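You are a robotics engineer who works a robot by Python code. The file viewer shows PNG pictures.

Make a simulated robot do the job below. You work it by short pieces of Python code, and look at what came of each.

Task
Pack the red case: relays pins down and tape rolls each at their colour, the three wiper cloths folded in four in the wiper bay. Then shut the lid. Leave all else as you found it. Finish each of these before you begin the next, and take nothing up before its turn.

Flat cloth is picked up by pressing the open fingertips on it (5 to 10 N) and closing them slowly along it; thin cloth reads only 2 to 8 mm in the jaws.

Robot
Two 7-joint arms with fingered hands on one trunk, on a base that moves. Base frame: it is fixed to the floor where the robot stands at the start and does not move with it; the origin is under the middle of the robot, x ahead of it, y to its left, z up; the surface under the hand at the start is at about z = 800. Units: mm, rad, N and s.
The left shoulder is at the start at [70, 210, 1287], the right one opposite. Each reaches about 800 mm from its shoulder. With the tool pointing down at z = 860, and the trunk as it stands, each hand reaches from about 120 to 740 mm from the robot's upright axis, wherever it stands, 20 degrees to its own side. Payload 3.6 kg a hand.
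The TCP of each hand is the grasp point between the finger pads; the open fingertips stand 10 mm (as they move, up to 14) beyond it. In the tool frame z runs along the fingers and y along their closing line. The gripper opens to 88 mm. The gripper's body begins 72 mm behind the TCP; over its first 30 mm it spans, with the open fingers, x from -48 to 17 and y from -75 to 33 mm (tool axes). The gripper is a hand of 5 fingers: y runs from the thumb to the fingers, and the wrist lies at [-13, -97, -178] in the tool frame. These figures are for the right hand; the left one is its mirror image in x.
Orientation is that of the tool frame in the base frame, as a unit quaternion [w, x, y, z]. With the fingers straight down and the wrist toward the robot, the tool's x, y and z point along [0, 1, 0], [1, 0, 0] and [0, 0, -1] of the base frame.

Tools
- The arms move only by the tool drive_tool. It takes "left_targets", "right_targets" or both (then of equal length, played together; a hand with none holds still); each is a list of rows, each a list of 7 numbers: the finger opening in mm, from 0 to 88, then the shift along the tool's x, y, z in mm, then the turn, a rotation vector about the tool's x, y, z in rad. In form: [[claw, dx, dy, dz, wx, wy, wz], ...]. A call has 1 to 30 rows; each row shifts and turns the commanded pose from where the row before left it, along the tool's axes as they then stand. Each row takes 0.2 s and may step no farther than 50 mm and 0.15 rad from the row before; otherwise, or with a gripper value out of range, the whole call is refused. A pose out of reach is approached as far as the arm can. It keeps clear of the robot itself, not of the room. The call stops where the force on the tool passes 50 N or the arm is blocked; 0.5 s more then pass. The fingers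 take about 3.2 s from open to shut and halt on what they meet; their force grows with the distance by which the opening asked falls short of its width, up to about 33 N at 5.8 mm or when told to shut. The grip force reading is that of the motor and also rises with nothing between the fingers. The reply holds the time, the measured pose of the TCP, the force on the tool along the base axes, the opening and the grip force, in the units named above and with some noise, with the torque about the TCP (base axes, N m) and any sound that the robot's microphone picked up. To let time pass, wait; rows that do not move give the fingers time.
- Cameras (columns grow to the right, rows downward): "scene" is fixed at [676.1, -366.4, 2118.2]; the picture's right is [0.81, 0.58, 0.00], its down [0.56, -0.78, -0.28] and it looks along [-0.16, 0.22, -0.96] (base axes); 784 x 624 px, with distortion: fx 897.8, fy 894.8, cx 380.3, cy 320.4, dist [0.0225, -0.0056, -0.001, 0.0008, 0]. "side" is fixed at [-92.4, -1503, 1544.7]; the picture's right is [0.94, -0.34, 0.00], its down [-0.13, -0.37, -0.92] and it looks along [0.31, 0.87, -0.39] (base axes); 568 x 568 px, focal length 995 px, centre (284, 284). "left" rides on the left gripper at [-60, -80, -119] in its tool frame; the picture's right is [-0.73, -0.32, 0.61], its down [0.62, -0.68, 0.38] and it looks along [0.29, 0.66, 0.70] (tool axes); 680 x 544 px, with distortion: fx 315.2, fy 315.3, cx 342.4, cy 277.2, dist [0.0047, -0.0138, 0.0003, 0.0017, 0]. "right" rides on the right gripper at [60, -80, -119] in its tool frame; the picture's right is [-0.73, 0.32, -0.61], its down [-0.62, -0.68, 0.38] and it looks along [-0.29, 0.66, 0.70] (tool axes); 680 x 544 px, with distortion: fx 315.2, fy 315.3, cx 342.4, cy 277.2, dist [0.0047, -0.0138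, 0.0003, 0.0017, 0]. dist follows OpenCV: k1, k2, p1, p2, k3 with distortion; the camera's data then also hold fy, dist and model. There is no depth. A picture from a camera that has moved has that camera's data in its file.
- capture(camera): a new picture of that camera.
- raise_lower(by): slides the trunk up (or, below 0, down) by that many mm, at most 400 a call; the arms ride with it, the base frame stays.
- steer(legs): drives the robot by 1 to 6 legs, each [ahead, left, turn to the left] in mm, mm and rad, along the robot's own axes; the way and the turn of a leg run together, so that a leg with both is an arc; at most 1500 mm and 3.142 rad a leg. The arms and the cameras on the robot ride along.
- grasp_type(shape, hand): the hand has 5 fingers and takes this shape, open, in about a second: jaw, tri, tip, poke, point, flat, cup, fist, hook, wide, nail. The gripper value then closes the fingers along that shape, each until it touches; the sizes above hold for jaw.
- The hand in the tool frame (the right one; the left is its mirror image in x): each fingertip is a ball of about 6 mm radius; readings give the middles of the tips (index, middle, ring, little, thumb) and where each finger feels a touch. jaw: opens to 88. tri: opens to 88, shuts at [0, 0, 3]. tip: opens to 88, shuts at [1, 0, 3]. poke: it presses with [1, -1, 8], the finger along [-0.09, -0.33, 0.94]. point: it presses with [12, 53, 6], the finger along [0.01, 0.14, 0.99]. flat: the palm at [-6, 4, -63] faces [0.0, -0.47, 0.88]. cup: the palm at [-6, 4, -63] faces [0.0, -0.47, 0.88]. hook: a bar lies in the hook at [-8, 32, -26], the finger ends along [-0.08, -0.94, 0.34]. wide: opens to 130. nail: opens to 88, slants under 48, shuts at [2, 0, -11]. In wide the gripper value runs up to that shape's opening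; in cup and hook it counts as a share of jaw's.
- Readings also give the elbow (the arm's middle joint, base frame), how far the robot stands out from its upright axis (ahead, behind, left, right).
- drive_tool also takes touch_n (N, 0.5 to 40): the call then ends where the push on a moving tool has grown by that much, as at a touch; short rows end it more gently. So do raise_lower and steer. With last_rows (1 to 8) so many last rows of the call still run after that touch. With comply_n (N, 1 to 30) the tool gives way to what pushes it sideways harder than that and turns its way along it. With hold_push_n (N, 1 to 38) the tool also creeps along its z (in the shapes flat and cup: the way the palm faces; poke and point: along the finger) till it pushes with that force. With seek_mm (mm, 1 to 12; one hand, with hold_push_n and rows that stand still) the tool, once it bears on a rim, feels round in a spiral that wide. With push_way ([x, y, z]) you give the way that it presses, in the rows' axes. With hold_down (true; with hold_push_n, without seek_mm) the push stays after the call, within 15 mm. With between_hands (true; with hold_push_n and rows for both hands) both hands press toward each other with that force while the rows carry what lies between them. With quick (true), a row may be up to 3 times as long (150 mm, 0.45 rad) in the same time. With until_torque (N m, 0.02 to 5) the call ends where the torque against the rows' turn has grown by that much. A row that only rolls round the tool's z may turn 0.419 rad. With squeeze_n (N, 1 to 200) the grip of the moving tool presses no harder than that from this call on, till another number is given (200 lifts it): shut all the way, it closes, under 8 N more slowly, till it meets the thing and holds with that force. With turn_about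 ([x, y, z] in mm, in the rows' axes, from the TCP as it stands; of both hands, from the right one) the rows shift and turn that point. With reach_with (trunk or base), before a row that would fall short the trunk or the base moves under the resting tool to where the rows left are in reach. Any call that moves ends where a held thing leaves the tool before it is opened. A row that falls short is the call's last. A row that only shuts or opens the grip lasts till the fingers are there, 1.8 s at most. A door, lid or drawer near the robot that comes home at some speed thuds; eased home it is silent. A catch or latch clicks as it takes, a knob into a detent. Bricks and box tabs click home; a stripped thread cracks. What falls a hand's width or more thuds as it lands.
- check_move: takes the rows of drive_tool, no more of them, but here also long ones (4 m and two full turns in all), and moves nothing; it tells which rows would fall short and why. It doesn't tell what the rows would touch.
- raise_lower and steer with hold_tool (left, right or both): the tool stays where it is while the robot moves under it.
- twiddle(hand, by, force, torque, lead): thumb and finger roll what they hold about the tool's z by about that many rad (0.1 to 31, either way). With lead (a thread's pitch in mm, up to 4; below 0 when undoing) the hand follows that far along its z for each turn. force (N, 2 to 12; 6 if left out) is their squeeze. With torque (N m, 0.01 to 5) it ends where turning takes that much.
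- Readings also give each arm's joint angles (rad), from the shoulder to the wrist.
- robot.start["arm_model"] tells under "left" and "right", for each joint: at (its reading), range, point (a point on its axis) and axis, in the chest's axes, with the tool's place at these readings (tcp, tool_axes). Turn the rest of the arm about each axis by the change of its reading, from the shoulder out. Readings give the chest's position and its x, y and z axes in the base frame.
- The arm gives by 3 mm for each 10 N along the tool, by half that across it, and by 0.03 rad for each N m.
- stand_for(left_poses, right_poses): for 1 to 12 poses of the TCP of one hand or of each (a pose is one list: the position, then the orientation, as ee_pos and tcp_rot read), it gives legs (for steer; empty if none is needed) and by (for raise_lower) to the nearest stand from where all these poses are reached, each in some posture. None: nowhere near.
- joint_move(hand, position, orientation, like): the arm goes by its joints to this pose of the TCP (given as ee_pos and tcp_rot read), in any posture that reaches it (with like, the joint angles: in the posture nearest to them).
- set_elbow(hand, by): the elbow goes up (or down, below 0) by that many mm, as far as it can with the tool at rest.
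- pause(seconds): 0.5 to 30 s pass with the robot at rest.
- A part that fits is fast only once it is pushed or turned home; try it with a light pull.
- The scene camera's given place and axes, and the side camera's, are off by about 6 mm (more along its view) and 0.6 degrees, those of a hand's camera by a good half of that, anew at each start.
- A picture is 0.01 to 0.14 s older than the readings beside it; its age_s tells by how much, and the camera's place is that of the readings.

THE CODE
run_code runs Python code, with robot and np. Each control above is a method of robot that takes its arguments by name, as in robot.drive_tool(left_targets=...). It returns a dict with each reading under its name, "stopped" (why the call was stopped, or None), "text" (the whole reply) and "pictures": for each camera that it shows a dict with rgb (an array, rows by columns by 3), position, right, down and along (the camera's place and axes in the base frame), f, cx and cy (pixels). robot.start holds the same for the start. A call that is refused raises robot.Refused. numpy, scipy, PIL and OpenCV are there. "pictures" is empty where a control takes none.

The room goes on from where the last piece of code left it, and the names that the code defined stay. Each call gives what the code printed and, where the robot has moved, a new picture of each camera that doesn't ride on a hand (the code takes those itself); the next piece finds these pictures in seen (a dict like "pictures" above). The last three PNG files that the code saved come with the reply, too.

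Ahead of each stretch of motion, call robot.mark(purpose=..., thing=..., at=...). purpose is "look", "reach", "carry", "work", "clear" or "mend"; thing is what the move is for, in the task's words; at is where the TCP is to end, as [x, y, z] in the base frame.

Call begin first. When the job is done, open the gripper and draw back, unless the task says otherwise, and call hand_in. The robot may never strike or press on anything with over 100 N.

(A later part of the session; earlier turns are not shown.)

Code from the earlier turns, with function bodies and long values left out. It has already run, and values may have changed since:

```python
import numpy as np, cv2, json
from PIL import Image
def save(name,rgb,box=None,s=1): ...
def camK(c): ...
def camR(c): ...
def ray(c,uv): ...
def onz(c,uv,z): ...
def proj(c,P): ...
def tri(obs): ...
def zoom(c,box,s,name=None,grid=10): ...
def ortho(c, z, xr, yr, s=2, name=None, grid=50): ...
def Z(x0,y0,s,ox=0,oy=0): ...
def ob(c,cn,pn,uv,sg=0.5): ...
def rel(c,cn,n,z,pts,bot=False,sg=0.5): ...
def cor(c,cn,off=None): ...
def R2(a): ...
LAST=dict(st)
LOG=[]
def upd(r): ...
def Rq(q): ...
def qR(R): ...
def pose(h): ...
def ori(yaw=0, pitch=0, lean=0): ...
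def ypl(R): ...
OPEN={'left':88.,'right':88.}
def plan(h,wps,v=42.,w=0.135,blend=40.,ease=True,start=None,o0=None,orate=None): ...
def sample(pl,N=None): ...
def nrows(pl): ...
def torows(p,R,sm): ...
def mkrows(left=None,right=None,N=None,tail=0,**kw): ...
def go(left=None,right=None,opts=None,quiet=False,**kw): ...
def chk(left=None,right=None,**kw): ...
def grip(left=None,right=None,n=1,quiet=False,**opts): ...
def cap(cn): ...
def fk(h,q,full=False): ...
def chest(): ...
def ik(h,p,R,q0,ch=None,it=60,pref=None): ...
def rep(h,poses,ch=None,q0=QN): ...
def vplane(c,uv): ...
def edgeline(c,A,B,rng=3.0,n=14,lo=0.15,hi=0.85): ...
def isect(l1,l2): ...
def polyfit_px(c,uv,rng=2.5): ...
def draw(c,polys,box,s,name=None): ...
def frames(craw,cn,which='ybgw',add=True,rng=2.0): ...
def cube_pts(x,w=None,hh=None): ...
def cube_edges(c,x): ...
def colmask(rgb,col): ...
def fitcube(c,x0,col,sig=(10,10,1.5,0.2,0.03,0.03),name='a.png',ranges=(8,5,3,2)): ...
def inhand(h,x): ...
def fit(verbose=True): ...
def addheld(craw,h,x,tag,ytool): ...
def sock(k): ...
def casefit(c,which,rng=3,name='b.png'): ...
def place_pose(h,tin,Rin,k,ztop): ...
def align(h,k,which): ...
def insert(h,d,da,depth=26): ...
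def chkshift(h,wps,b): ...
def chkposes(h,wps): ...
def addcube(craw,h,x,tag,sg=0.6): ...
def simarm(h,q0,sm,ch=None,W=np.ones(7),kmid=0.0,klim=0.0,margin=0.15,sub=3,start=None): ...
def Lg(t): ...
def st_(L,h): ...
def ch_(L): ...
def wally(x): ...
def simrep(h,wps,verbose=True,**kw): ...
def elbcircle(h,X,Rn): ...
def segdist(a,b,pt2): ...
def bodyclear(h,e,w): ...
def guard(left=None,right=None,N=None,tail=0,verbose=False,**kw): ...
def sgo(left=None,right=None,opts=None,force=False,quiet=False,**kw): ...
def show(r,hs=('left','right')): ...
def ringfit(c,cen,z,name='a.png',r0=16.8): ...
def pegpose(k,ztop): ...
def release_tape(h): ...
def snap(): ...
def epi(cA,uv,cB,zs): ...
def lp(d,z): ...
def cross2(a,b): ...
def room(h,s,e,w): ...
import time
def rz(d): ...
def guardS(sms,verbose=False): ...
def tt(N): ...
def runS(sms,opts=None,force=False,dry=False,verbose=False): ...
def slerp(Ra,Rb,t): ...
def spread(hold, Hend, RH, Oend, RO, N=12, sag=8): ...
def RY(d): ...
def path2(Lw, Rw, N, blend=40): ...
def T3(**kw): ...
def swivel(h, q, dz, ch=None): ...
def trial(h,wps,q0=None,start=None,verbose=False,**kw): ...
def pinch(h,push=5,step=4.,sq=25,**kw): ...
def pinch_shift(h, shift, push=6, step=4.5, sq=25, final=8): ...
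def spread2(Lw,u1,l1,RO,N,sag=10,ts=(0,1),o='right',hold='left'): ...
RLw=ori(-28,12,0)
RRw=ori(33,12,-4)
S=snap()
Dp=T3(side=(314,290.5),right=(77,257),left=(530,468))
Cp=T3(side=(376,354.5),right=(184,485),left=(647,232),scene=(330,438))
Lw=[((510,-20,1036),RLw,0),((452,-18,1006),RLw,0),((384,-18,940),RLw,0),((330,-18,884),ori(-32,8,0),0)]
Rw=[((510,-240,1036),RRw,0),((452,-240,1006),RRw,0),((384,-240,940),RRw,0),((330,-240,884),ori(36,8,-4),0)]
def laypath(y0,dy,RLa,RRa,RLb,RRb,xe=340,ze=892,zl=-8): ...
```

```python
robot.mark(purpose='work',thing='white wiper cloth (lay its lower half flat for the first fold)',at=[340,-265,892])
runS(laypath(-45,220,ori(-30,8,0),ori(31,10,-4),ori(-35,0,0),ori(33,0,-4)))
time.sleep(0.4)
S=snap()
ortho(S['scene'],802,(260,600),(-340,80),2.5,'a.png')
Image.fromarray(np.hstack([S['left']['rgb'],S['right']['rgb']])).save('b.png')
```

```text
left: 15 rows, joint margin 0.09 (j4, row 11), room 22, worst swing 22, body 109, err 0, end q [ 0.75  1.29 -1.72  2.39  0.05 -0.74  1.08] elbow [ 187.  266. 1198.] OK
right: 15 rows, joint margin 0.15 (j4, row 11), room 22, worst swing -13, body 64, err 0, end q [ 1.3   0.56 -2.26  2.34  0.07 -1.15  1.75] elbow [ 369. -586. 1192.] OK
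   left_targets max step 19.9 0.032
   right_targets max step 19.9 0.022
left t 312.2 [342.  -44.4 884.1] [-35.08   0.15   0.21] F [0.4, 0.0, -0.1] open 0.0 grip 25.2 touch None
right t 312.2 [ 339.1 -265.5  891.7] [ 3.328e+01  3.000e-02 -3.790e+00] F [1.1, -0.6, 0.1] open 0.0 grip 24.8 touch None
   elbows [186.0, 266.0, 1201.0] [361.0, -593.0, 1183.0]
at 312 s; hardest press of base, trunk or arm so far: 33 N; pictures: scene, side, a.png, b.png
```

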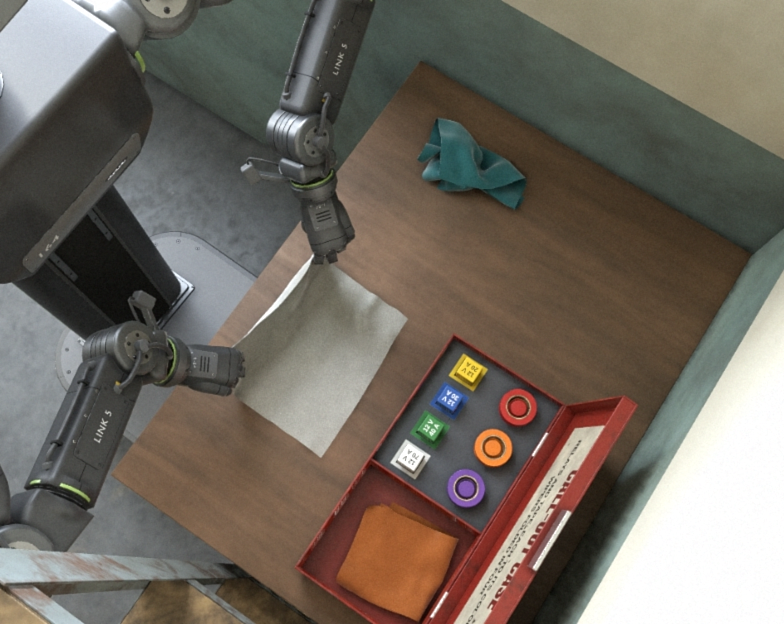

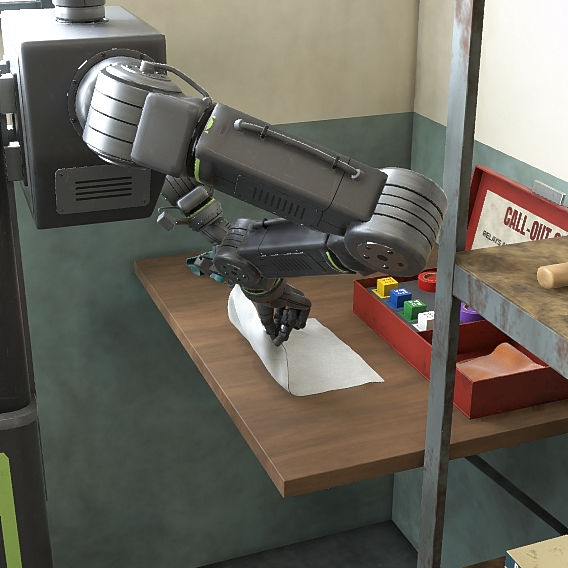

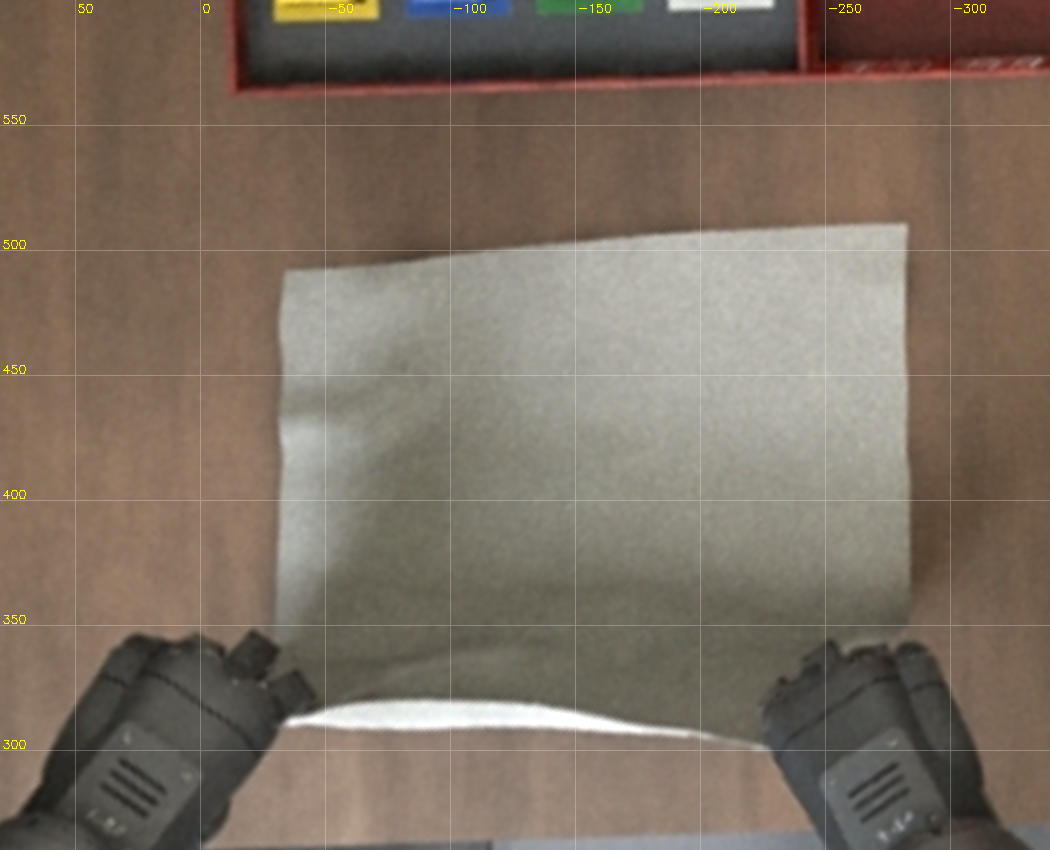

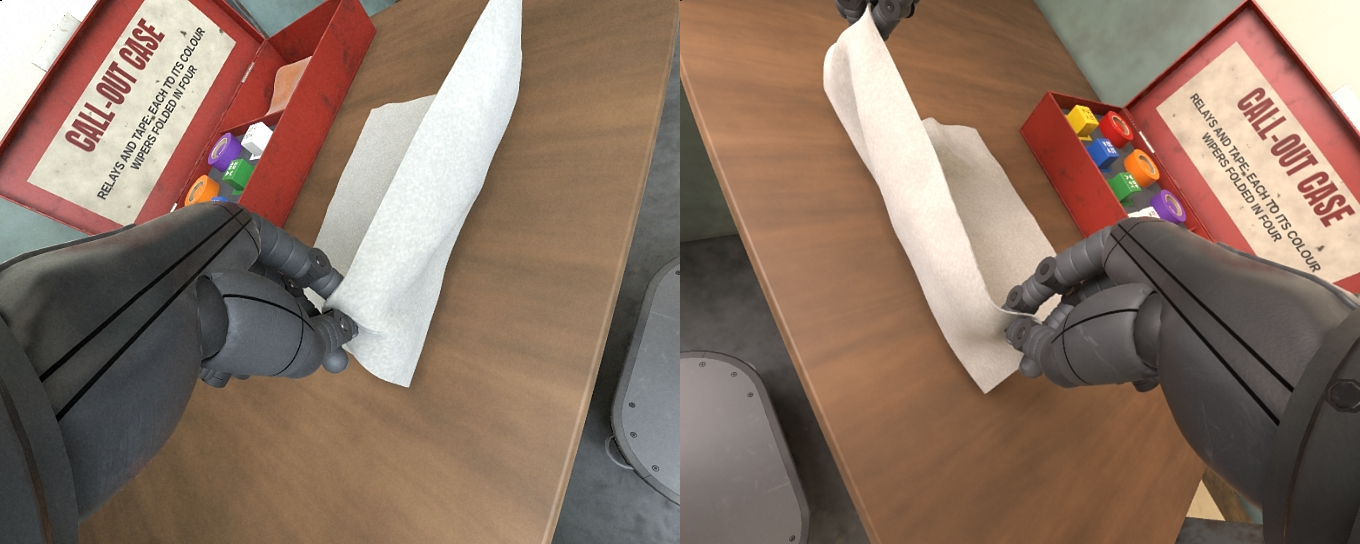

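```python
RL1,RR1=pose('left')[1],pose('right')[1]
RL2=ori(-22,-14,0);RR2=ori(18,-12,-2)
Lw=[((392,-45,884),slerp(RL1,RL2,.35),0),((446,-46,860),slerp(RL1,RL2,.75),0),((476,-47,821),RL2,0)]
Rw=[((396,-266,890),slerp(RR1,RR2,.35),0),((455,-266,863),slerp(RR1,RR2,.75),0),((488,-266,821),RR2,0)]
robot.mark(purpose='work',thing='white wiper cloth (first fold)',at=[488,-266,821])
runS(path2(Lw,Rw,11,blend=30))
time.sleep(0.3)
S=snap()
ortho(S['scene'],805,(260,600),(-340,80),2.5,'a.png')
Image.fromarray(np.hstack([S['left']['rgb'],S['right']['rgb']])).save('b.png')
```

```text
left: 11 rows, joint margin 0.15 (j4, row 1), room 27, worst swing 27, body 116, err 0, end q [ 0.98  0.88 -1.71  1.8   0.67 -0.83  0.9 ] elbow [ 292.  197. 1159.] OK
right: 11 rows, joint margin 0.20 (j4, row 1), room 11, worst swing -12, body 74, err 0, end q [ 1.3   0.37 -2.14  1.66  0.65 -0.83  1.53] elbow [ 392. -530. 1191.] NOT OK
   left_targets max step 16.7 0.038
   right_targets max step 18.2 0.039
Traceback (most recent call last):
  File "code134", line 6, in <module>
    runS(path2(Lw,Rw,11,blend=30))
    ~~~~^^^^^^^^^^^^^^^^^^^^^^^^^^
  File "code82", line 31, in runS
    if not(ok or force): raise RuntimeError('not moved')
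                         ^^^^^^^^^^^^^^^^^^^^^^^^^^^^^^^
RuntimeError: not moved
at 312 s; hardest press of base, trunk or arm so far: 33 N; pictures: scene, side
```

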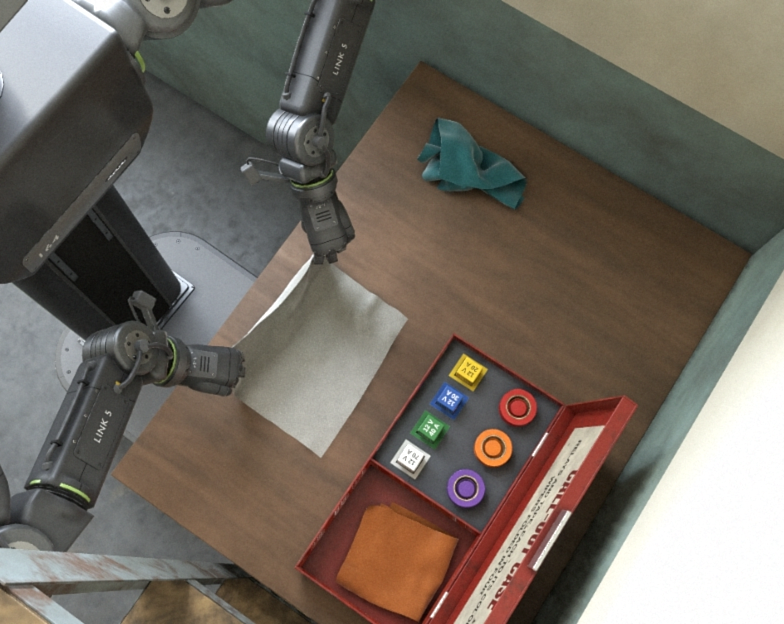

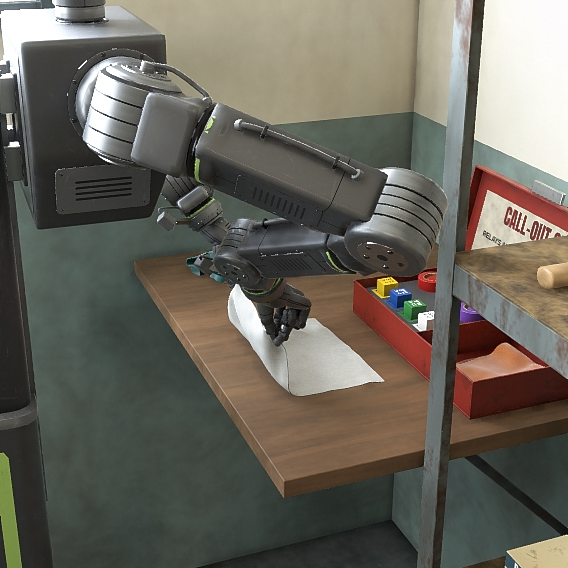

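```python
def foldR(RR2):
    return [((396,-266,890),slerp(RR1,RR2,.35),0),((455,-266,863),slerp(RR1,RR2,.75),0),((488,-266,821),RR2,0)]
for a in[(18,-2,-10),(10,-5,-12),(5,-8,-15),(15,0,-18)]:
    print(a,end=' ');guardS({'right':path2(Lw,foldR(ori(*a)),11,blend=30)['right']})
q2,el=swivel('right',LAST['right_joint angles'],-60);print(q2.round(2),el.round(0))
trial('right',foldR(ori(18,-12,-2)),q0=q2)
```

```text
(18, -2, -10) right: 11 rows, joint margin 0.19 (j4, row 1), room 27, worst swing -11, body 73, err 0, end q [ 1.21  0.5  -2.09  1.74  0.27 -0.74  1.76] elbow [ 370. -566. 1171.] OK
(10, -5, -12) right: 11 rows, joint margin 0.19 (j4, row 1), room 28, worst swing -11, body 73, err 0, end q [ 1.19  0.5  -2.05  1.74  0.34 -0.8   1.83] elbow [ 368. -565. 1166.] OK
(5, -8, -15) right: 11 rows, joint margin 0.19 (j4, row 1), room 28, worst swing -11, body 73, err 0, end q [ 1.17  0.51 -2.03  1.73  0.4  -0.8   1.87] elbow [ 366. -567. 1164.] OK
(15, 0, -18) right: 11 rows, joint margin 0.19 (j4, row 1), room 34, worst swing -11, body 73, err 0, end q [ 1.14  0.57 -2.04  1.74  0.14 -0.64  1.89] elbow [ 353. -585. 1158.] OK
[ 0.9   0.73 -1.85  2.35  0.08 -1.19  1.34] [ 301. -625. 1124.]
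right: 6 rows, joint margin 0.22 (j4, row 1), room 37, worst swing -11, body 86, err 0, end q [ 1.    0.48 -1.73  1.66  0.58 -1.    1.22] elbow [ 350. -557. 1127.] OK
at 312 s; hardest press of base, trunk or arm so far: 33 N; pictures: none, as the robot has not moved
```

```python
runS(path2(Lw,foldR(ori(10,-5,-11)),11,blend=30))
time.sleep(0.3)
S=snap()
ortho(S['scene'],805,(260,600),(-340,80),2.5,'a.png')
Image.fromarray(np.hstack([S['left']['rgb'],S['right']['rgb']])).save('b.png')
```

```text
left: 11 rows, joint margin 0.15 (j4, row 1), room 27, worst swing 27, body 116, err 0, end q [ 0.98  0.88 -1.71  1.8   0.67 -0.83  0.9 ] elbow [ 292.  197. 1159.] OK
right: 11 rows, joint margin 0.19 (j4, row 1), room 29, worst swing -11, body 73, err 0, end q [ 1.19  0.49 -2.06  1.74  0.35 -0.82  1.82] elbow [ 369. -563. 1166.] OK
   left_targets max step 16.7 0.038
   right_targets max step 18.2 0.05
left t 315.2 [475.8 -46.9 821. ] [-2.217e+01 -1.382e+01 -2.000e-02] F [-0.3, -0.2, -0.1] open 0.0 grip 24.9 touch None
right t 315.2 [ 487.7 -265.7  821.2] [  9.9   -5.24 -11.22] F [0.6, -0.8, 0.1] open 0.0 grip 25.3 touch None
   elbows [292.0, 198.0, 1161.0] [368.0, -566.0, 1164.0]
at 315 s; hardest press of base, trunk or arm so far: 33 N; pictures: scene, side, a.png, b.png
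```

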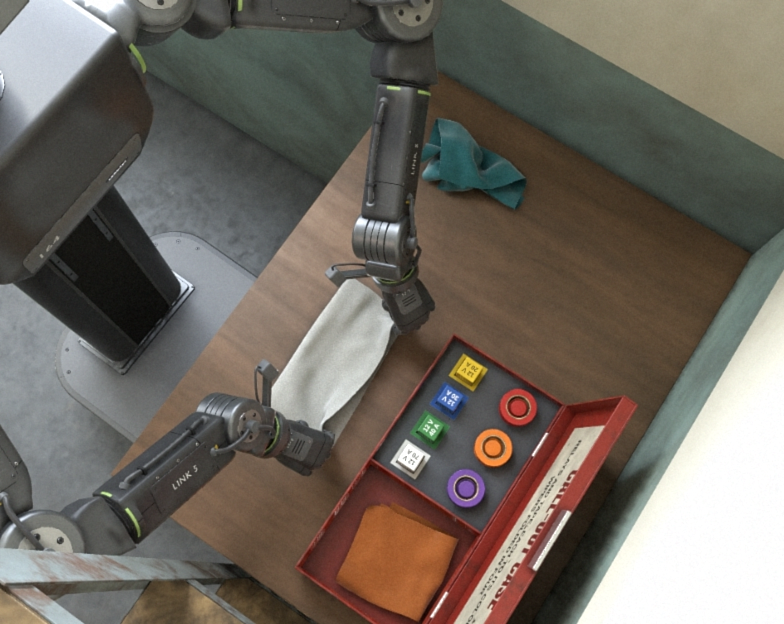

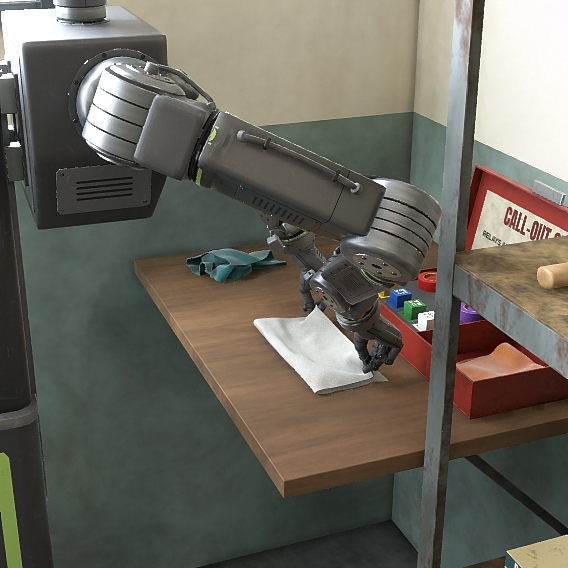

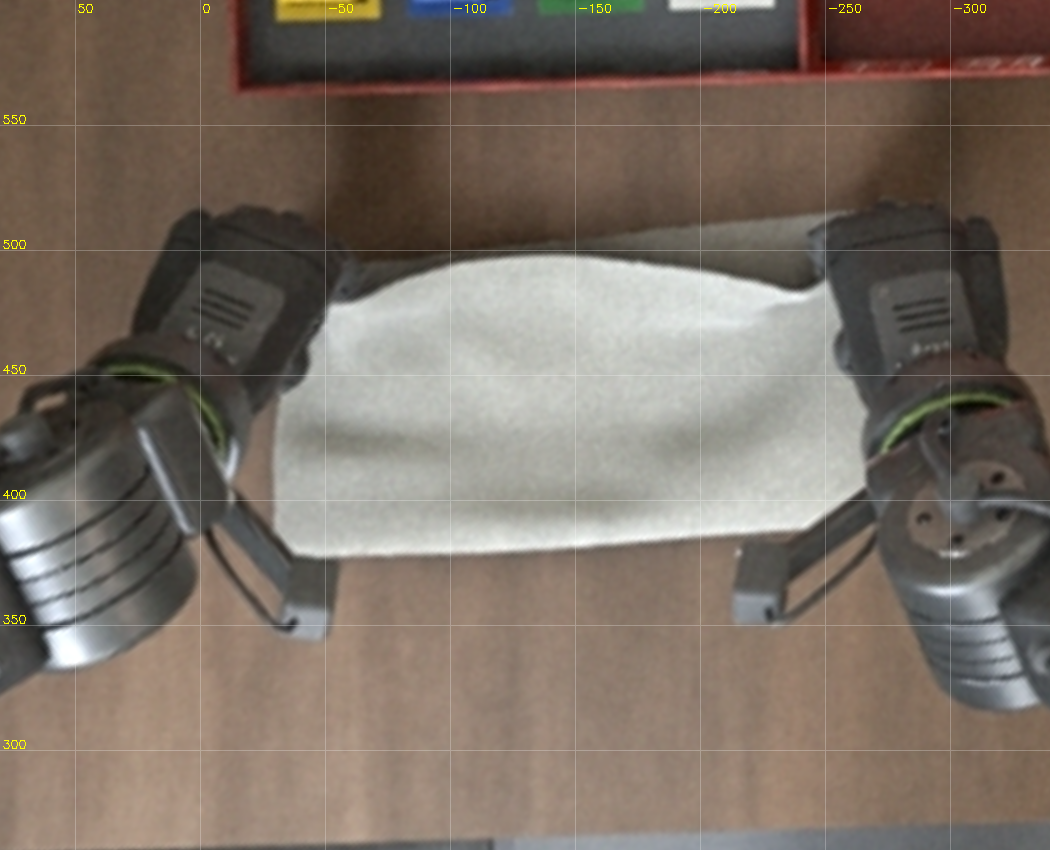

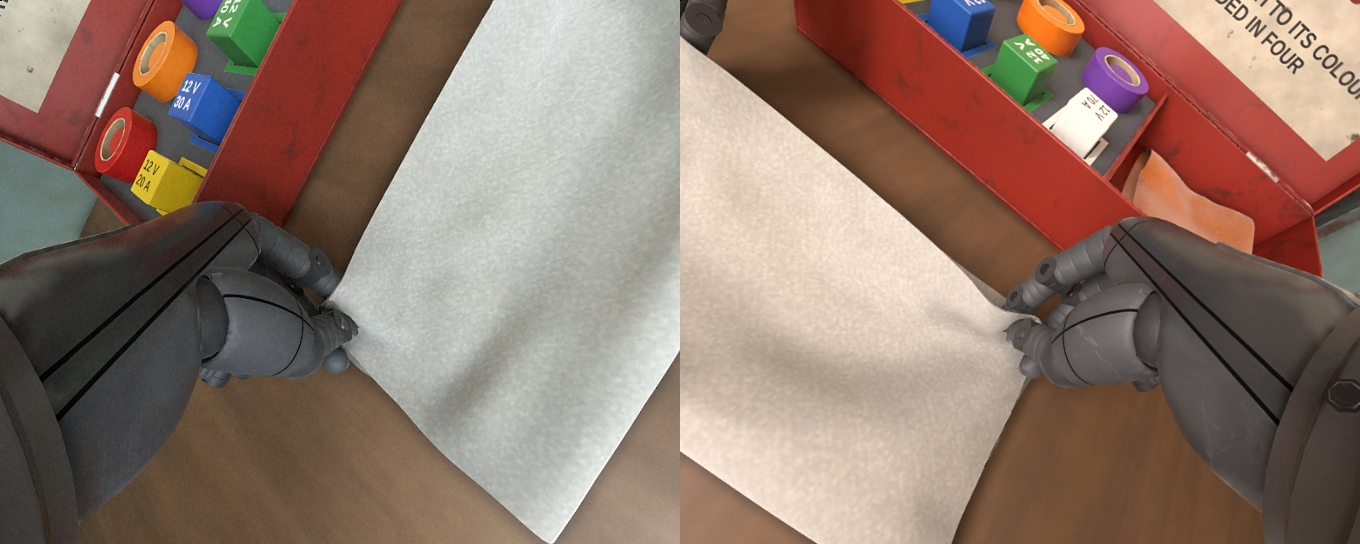

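```python
robot.mark(purpose='clear',thing='white wiper cloth (first fold made)',at=[440,-120,885])
pl,Rl=pose('left');pr,Rr=pose('right')
r=upd(robot.drive_tool(left_targets=torows(pl,Rl,[(pl+[2,0,0],Rl,8),(pl+[4,0,0],Rl,16),(pl+[5,0,2],Rl,24),(pl+[6,0,8],Rl,28)]),right_targets=torows(pr,Rr,[(pr+[3,0,0],Rr,8),(pr+[6,0,0],Rr,16),(pr+[7,0,2],Rr,24),(pr+[8,0,8],Rr,28)])));OPEN.update(left=28,right=28);show(r)
Lw=[(pl+[4,-4,50],ori(-35,-8),32),((440,-125,885),ori(-87),36)]
Rw=[(pr+[4,-4,55],Rr,32),((385,-385,900),ori(20,0,-10),30)]
sgo(left=Lw,right=Rw,blend=25)
S=snap()
ortho(S['scene'],805,(260,600),(-340,80),2.5,'a.png')
Image.fromarray(np.hstack([S['left']['rgb'],S['right']['rgb']])).save('b.png')
ortho(S['right'],805,(300,560),(-320,0),3,'c.png')
```

```text
left t 316.6 [482.3 -46.6 828.1] [-22.12 -13.9    0.07] F [0.0, -0.5, -0.7] open 26.3 grip 0.0 touch None
right t 316.6 [ 495.8 -265.9  829.3] [  9.9   -5.24 -11.22] F [0.8, -0.6, -0.1] open 35.3 grip 0.1 touch None
left: 11 rows, joint margin 0.57 (j4, row 4), room 76, worst swing 76, body 136, err 0, end q [ 1.29  0.85 -1.96  1.88  1.61 -0.5  -0.68] elbow [ 324.  192. 1211.] OK
right: 11 rows, joint margin 0.18 (j4, row 11), room 20, worst swing -12, body 107, err 0, end q [ 1.34  1.09 -2.23  2.34  0.05 -0.78  1.67] elbow [ 266. -703. 1229.] OK
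left t 319.8 [ 440.6 -125.6  885. ] [-86.91  -0.23  -0.12] F [0.1, 0.6, 0.1] open 33.9 grip 0.1 touch None
right t 319.8 [ 384.7 -386.   899.5] [ 20.18   0.14 -10.03] F [1.3, -0.6, 0.1] open 29.7 grip 0.1 touch None
   elbows [324.0, 192.0, 1213.0] [257.0, -707.0, 1222.0]
at 320 s; hardest press of base, trunk or arm so far: 33 N; pictures: scene, side, a.png, b.png, c.png
```

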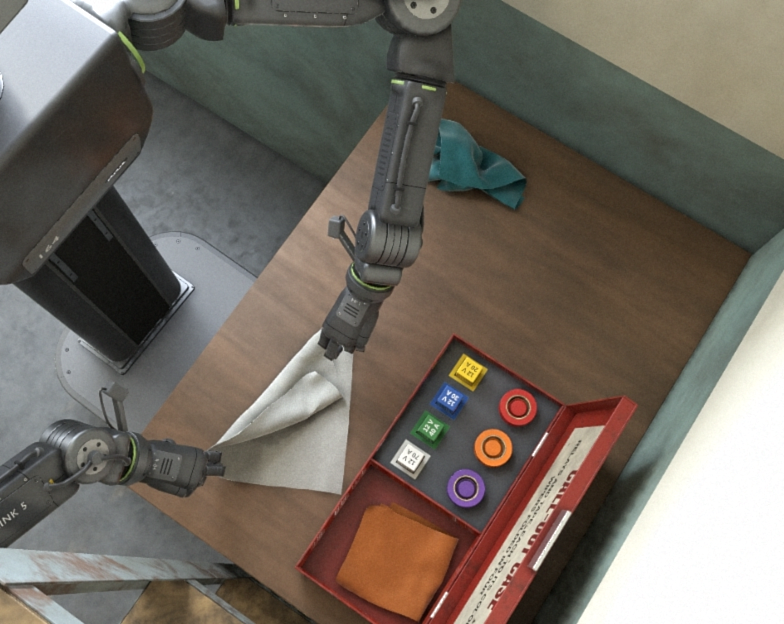

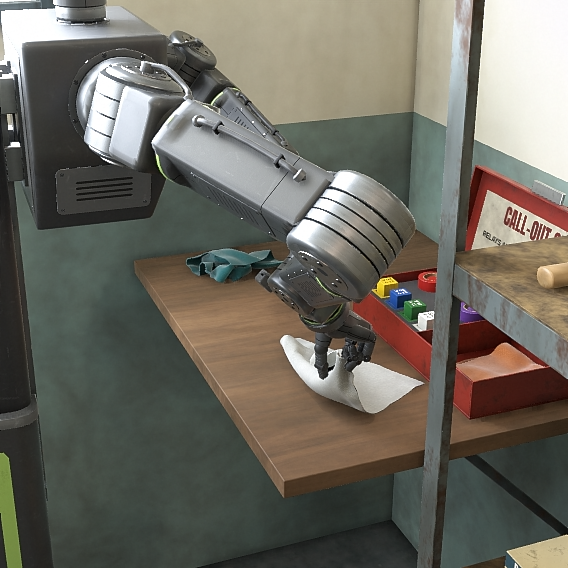

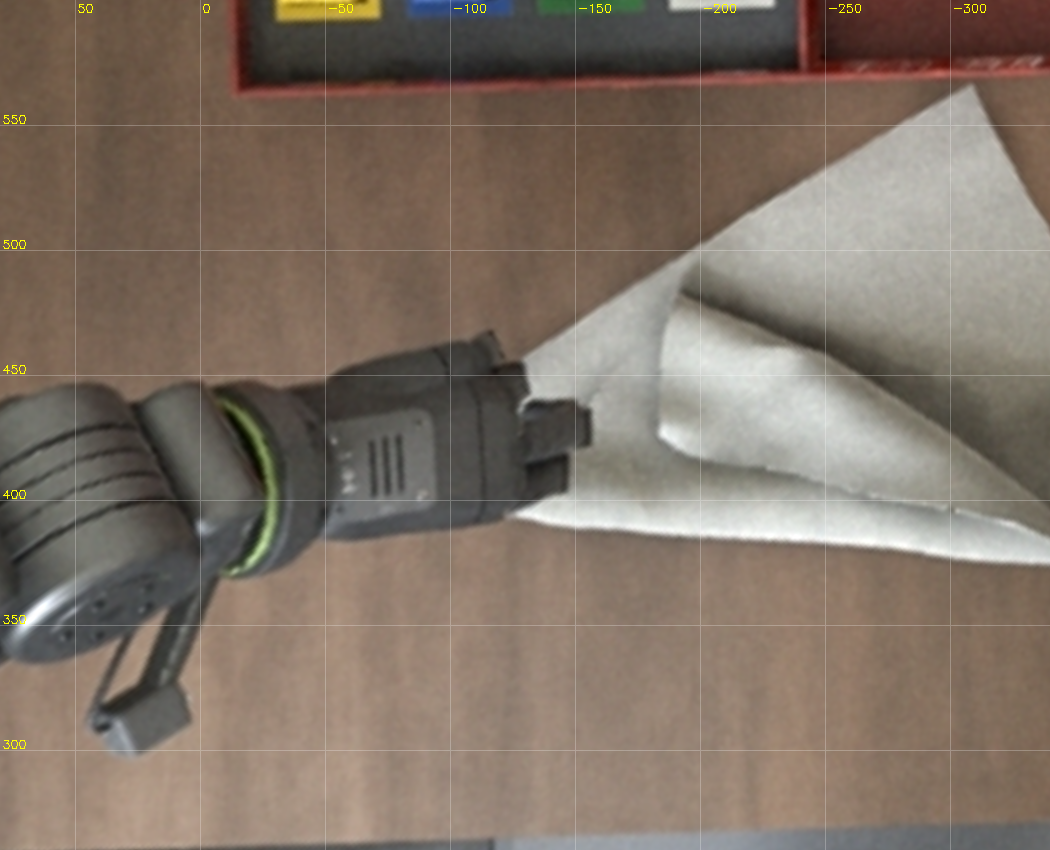

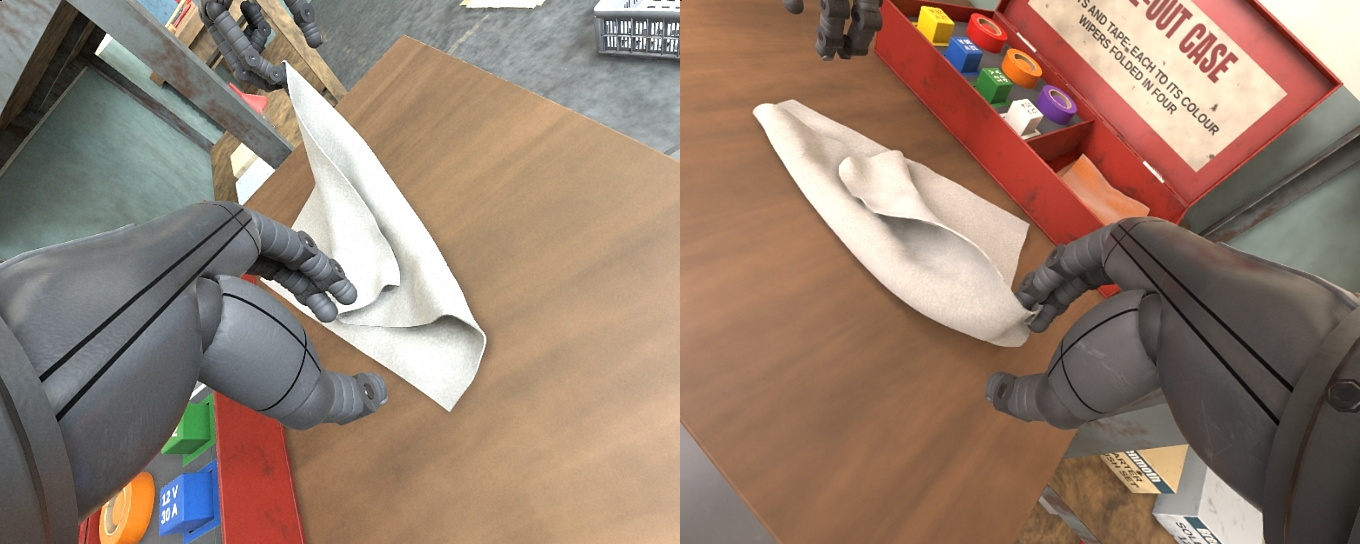

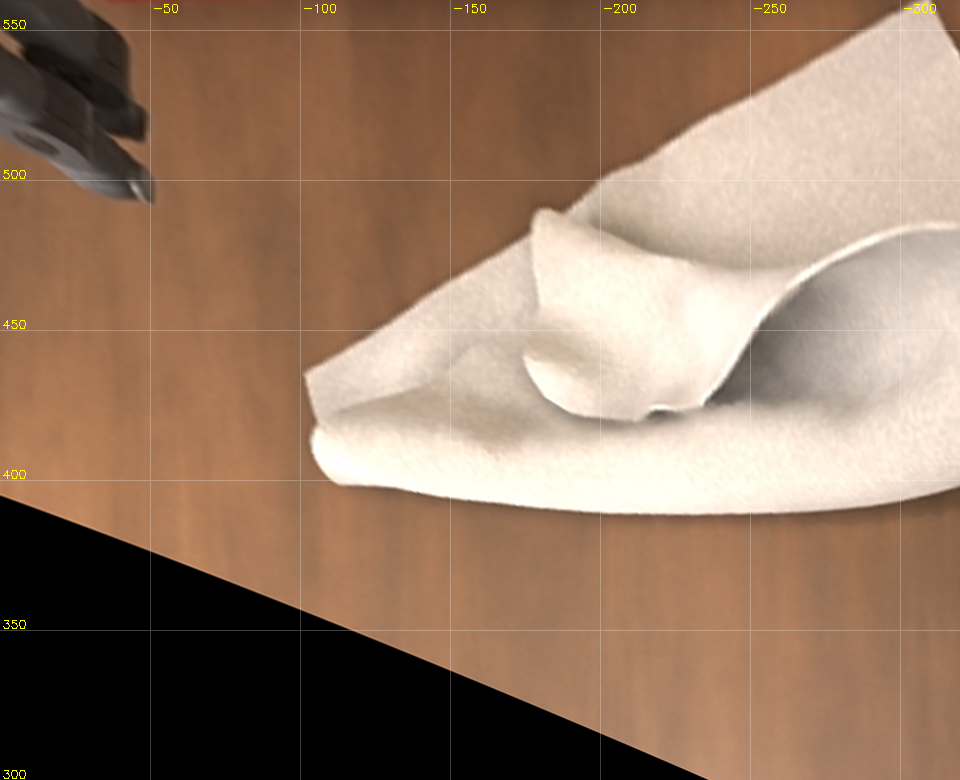

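```python
zoom(S['right'],(290,250,430,370),7,'a.png',grid=10)
zoom(S['left'],(190,0,350,140),6,'b.png',grid=10)
zoom(S['left'],(300,200,500,420),4.5,'c.png',grid=20)
print(LAST['right_fingertips'],LAST['left_fingertips'])
for L in LOG[-6:]: print(L.get('t'),L.get('right_fingertips'),L.get('right_opening'),L.get('right_touch'))
```

```text
[[6.0, 21.1, 4.8], [-6.1, 21.5, 3.3], [-21.4, -6.2, -46.0], [-30.2, -5.9, -52.5], [0.3, -22.4, 3.0]] [[-7.2, 23.9, 3.3], [7.2, 24.2, 4.0], [20.8, -5.3, -46.4], [29.8, -6.9, -52.5], [1.0, -24.7, 2.5]]
302.3 [[9.9, 8.4, 2.4], [-6.5, 3.4, 0.8], [-21.6, -4.5, -54.3], [-31.2, -5.0, -59.5], [2.7, 3.3, -1.8]] 1.7 None
307.3 [[9.7, 8.4, 3.7], [-9.0, 0.7, 1.5], [-21.2, -3.9, -56.1], [-31.2, -5.0, -59.5], [2.7, 3.9, -1.2]] 0.0 None
312.2 [[9.7, 8.4, 3.7], [-7.9, -7.3, -3.7], [-21.2, -3.9, -56.1], [-31.2, -5.0, -59.5], [3.0, 5.2, -1.0]] 0.0 None
315.2 [[9.7, 8.4, 3.7], [-7.9, -7.3, -3.7], [-21.2, -3.9, -56.1], [-31.2, -5.0, -59.5], [3.0, 5.2, -1.0]] 0.0 None
316.6 [[7.0, 25.4, 2.7], [-6.8, 25.8, 3.5], [-21.4, -6.2, -46.0], [-30.1, -7.0, -51.8], [0.2, -20.4, 2.6]] 35.3 None
319.8 [[6.0, 21.1, 4.8], [-6.1, 21.5, 3.3], [-21.4, -6.2, -46.0], [-30.2, -5.9, -52.5], [0.3, -22.4, 3.0]] 29.7 None
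at 320 s; hardest press of base, trunk or arm so far: 33 N; pictures: a.png, b.png, c.png
```

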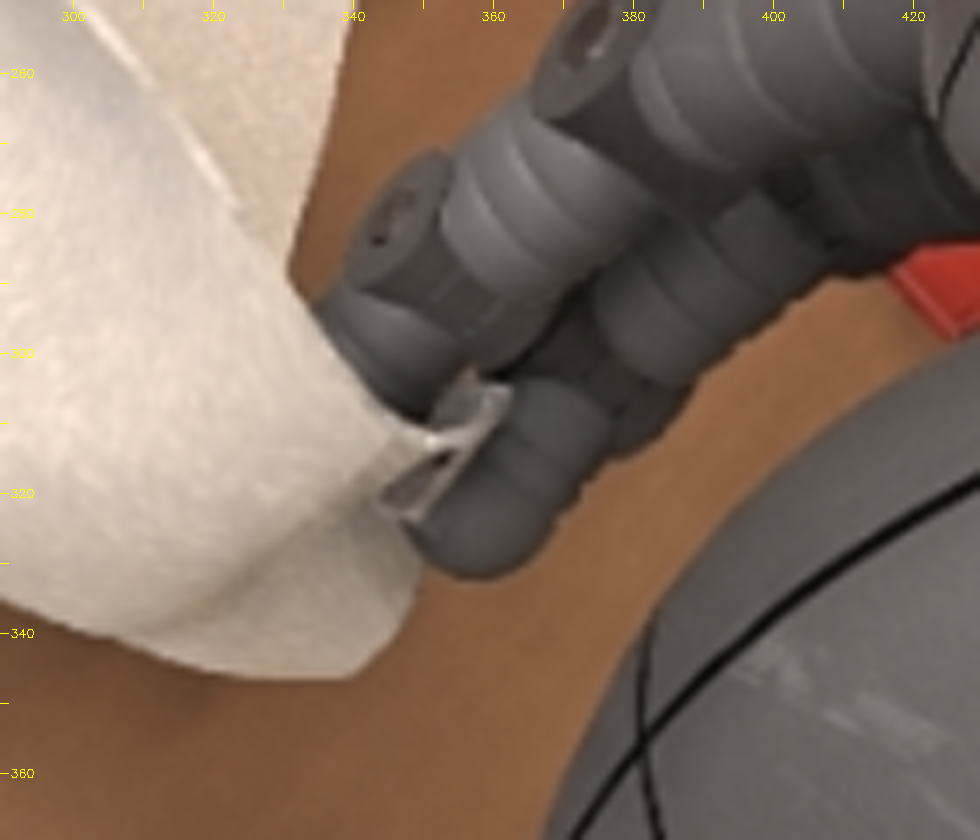

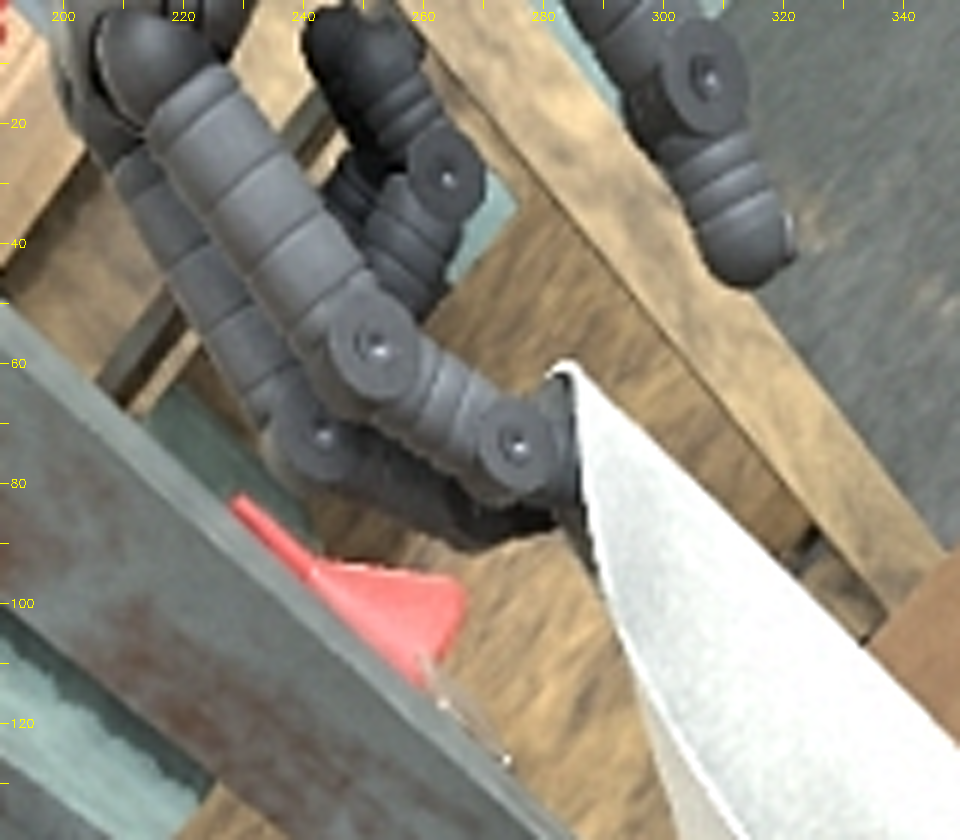

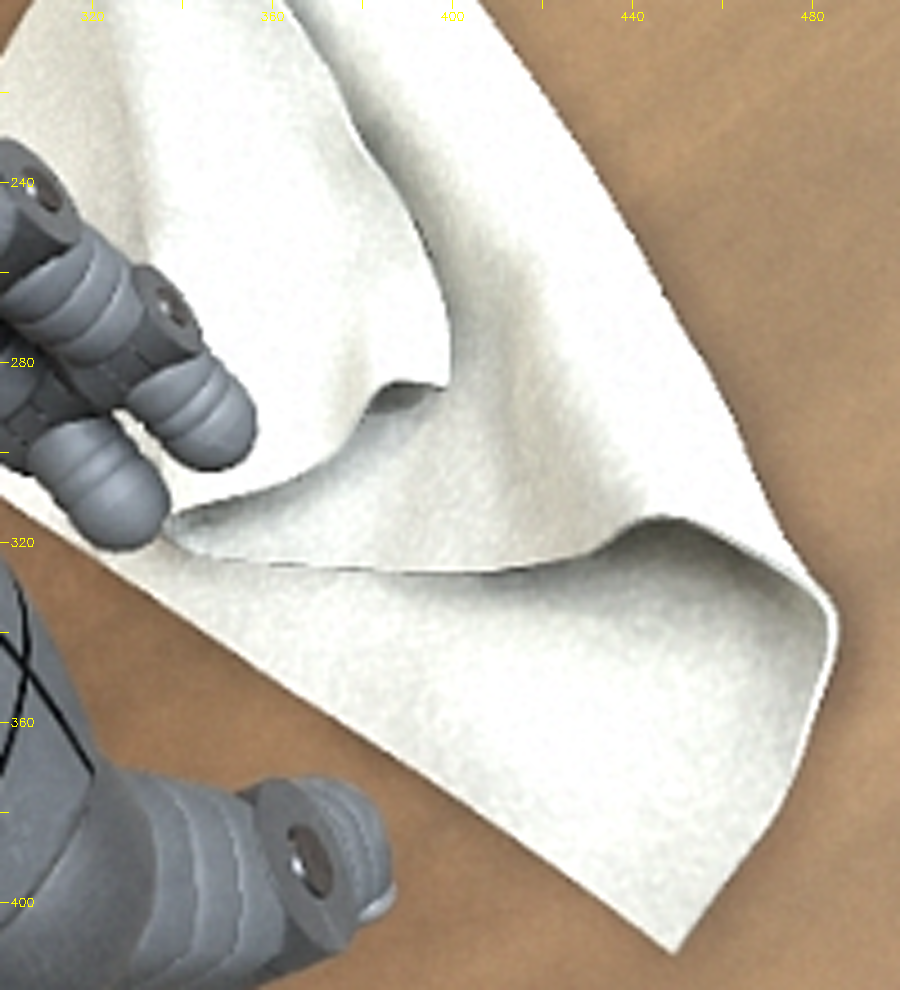

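```python
zoom(S['right'],(140,130,300,260),7,'a.png',grid=10)
zoom(S['scene'],(270,345,370,430),10,'b.png',grid=10)
for uv in[(399,286),(388,284),(374,298),(340,314),(396,255),(380,228)]:
    e1=epi(S['left'],uv,S['right'],[815,825,835,845]);e2=epi(S['left'],uv,S['scene'],[815,825,835,845])
    print(uv,[(list(e1[z][0]),list(e1[z][1]),list(e2[z][1])) for z in e1].__repr__().replace('np.float64','').replace('(','').replace(')','').replace('.0',''))
```

```text
(399, 286) [[426, -178, 815], [154, 154], [316, 366], [423, -171, 825], [146, 139], [317, 360], [421, -165, 835], [138, 122], [318, 354], [418, -158, 845], [129, 105], [319, 348]]
(388, 284) [[432, -185, 815], [167, 159], [317, 373], [429, -178, 825], [159, 144], [318, 366], [426, -171, 835], [150, 127], [318, 360], [423, -164, 845], [141, 110], [319, 353]]
(374, 298) [[446, -183, 815], [181, 153], [325, 377], [443, -176, 825], [173, 139], [326, 370], [439, -168, 835], [164, 123], [326, 363], [435, -161, 845], [155, 106], [327, 357]]
(340, 314) [[478, -190, 815], [217, 152], [340, 392], [472, -182, 825], [209, 139], [339, 385], [467, -175, 835], [200, 124], [339, 377], [462, -167, 845], [190, 108], [339, 370]]
(396, 255) [[416, -202, 815], [161, 178], [301, 376], [414, -194, 825], [152, 162], [303, 369], [412, -186, 835], [143, 144], [305, 362], [410, -178, 845], [134, 125], [306, 356]]
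(380, 228) [[416, -235, 815], [186, 209], [288, 393], [414, -225, 825], [177, 191], [290, 386], [412, -215, 835], [167, 173], [293, 378], [410, -205, 845], [157, 153], [295, 370]]
at 320 s; hardest press of base, trunk or arm so far: 33 N; pictures: a.png, b.png
```

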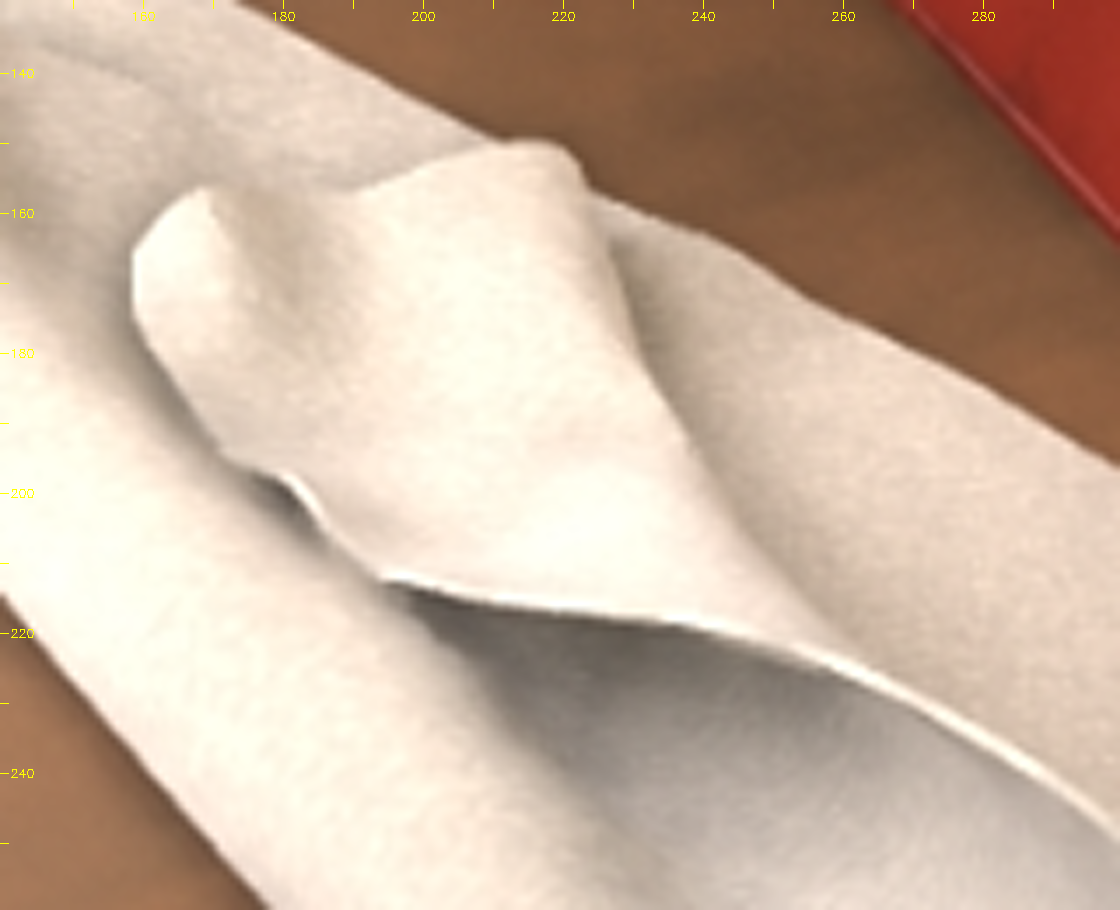

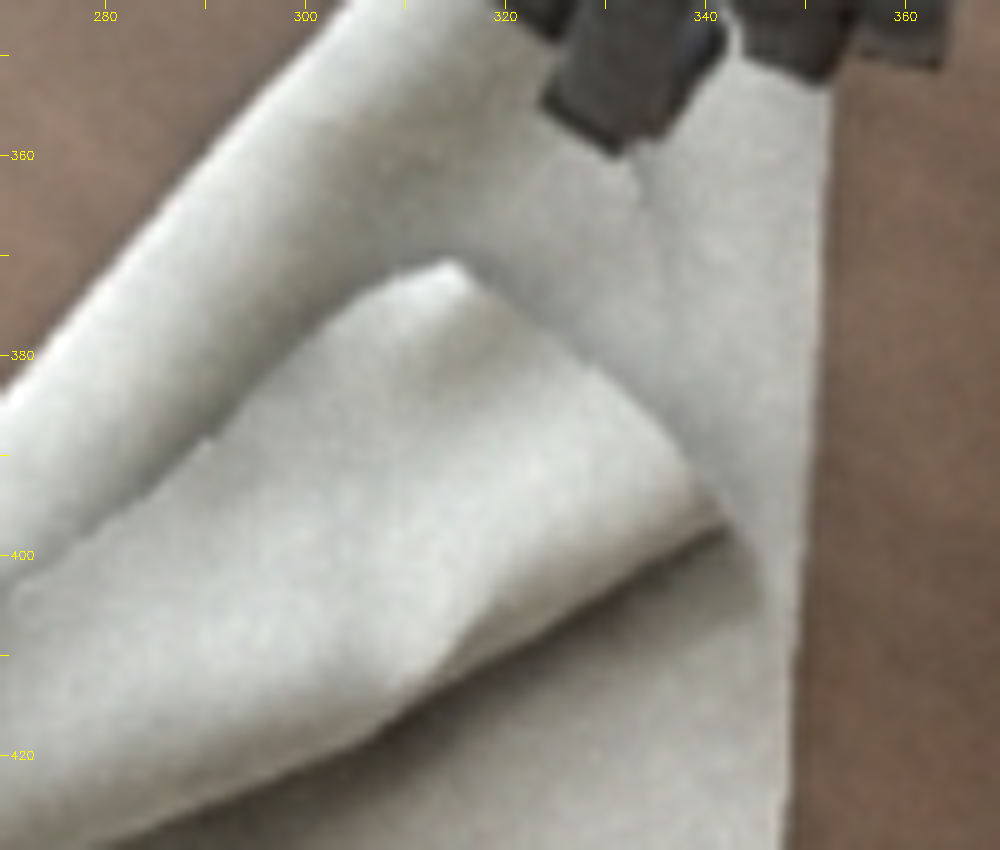

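```python
def handpts(h,X,Rn):
    s=1 if h=='right' else -1
    L=[[60*s,-80,-119],[75*s,-95,-135],[-48*s,33,-72],[-48*s,-75,-102],[17*s,33,-72],[-40*s,50,-45],[-13*s,-97,-178]]
    return np.array(X)+Rn.apply(L)
def postclear(P): return min(np.hypot(max(455-q[0],0),max(q[1]+500,0)) for q in P)
for Rw in([((420,-335,990),ori(40,0,0),0),((470,-295,1100),ori(72,0,22),0),((495,-285,1158),ori(100,0,55),0)],
          [((420,-330,990),ori(45,0,0),0),((465,-280,1100),ori(85,0,22),0),((465,-270,1158),ori(125,0,60),0)],
          [((420,-330,990),ori(45,0,0),0),((465,-280,1100),ori(90,0,22),0),((460,-270,1150),ori(128,0,58),0),((440,-265,1158),ori(140,0,70),0)]):
    guard(right=Rw);print('   hand to post',min(postclear(handpts('right',X,Rn)) for X,Rn,_ in sample(plan('right',Rw))))
for P,R in[((440,-85,940),ori(-5,5,60)),((440,-100,940),ori(-15,5,55)),((450,-100,945),ori(-20,0,50))]:
    guard(left=[(P,R,24)])
```

```text
right: 15 rows, joint margin 0.09 (j4, row 13), room 51, worst swing 1, body 124, err 0, end q [ 2.12  0.89 -2.23  2.42  0.36 -0.45  0.32] elbow [ 302. -666. 1380.] OK
   hand to post 84.82570910941573
right: 18 rows, joint margin 0.12 (j4, row 3), room 35, worst swing 1, body 112, err 0, end q [ 2.17  0.93 -2.35  2.34  0.36  0.07  0.  ] elbow [ 289. -677. 1379.] OK
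   hand to post 83.87047670543011
right: 21 rows, joint margin 0.06 (j3, row 11), room 19, worst swing 1, body 105, err 0, end q [ 2.05  0.99 -2.33  2.28  0.33  0.36 -0.26] elbow [ 286. -688. 1351.] OK
   hand to post 65.98025175387575
left: 14 rows, joint margin 0.00 (j5, row 14), room 39, worst swing 33, body 138, err 0, end q [ 0.14  1.16 -0.87  1.98  2.86 -0.14 -0.89] elbow [ 152.  251. 1144.] OK
left: 13 rows, joint margin 0.10 (j5, row 13), room 39, worst swing 39, body 137, err 0, end q [ 0.57  1.18 -1.31  1.95  2.76 -0.18 -0.79] elbow [ 197.  252. 1169.] OK
left: 13 rows, joint margin 0.43 (j5, row 13), room 43, worst swing 43, body 137, err 0, end q [ 1.01  1.17 -1.7   1.94  2.43 -0.2  -0.36] elbow [ 236.  249. 1202.] OK
at 320 s; hardest press of base, trunk or arm so far: 33 N; pictures: none, as the robot has not moved
```

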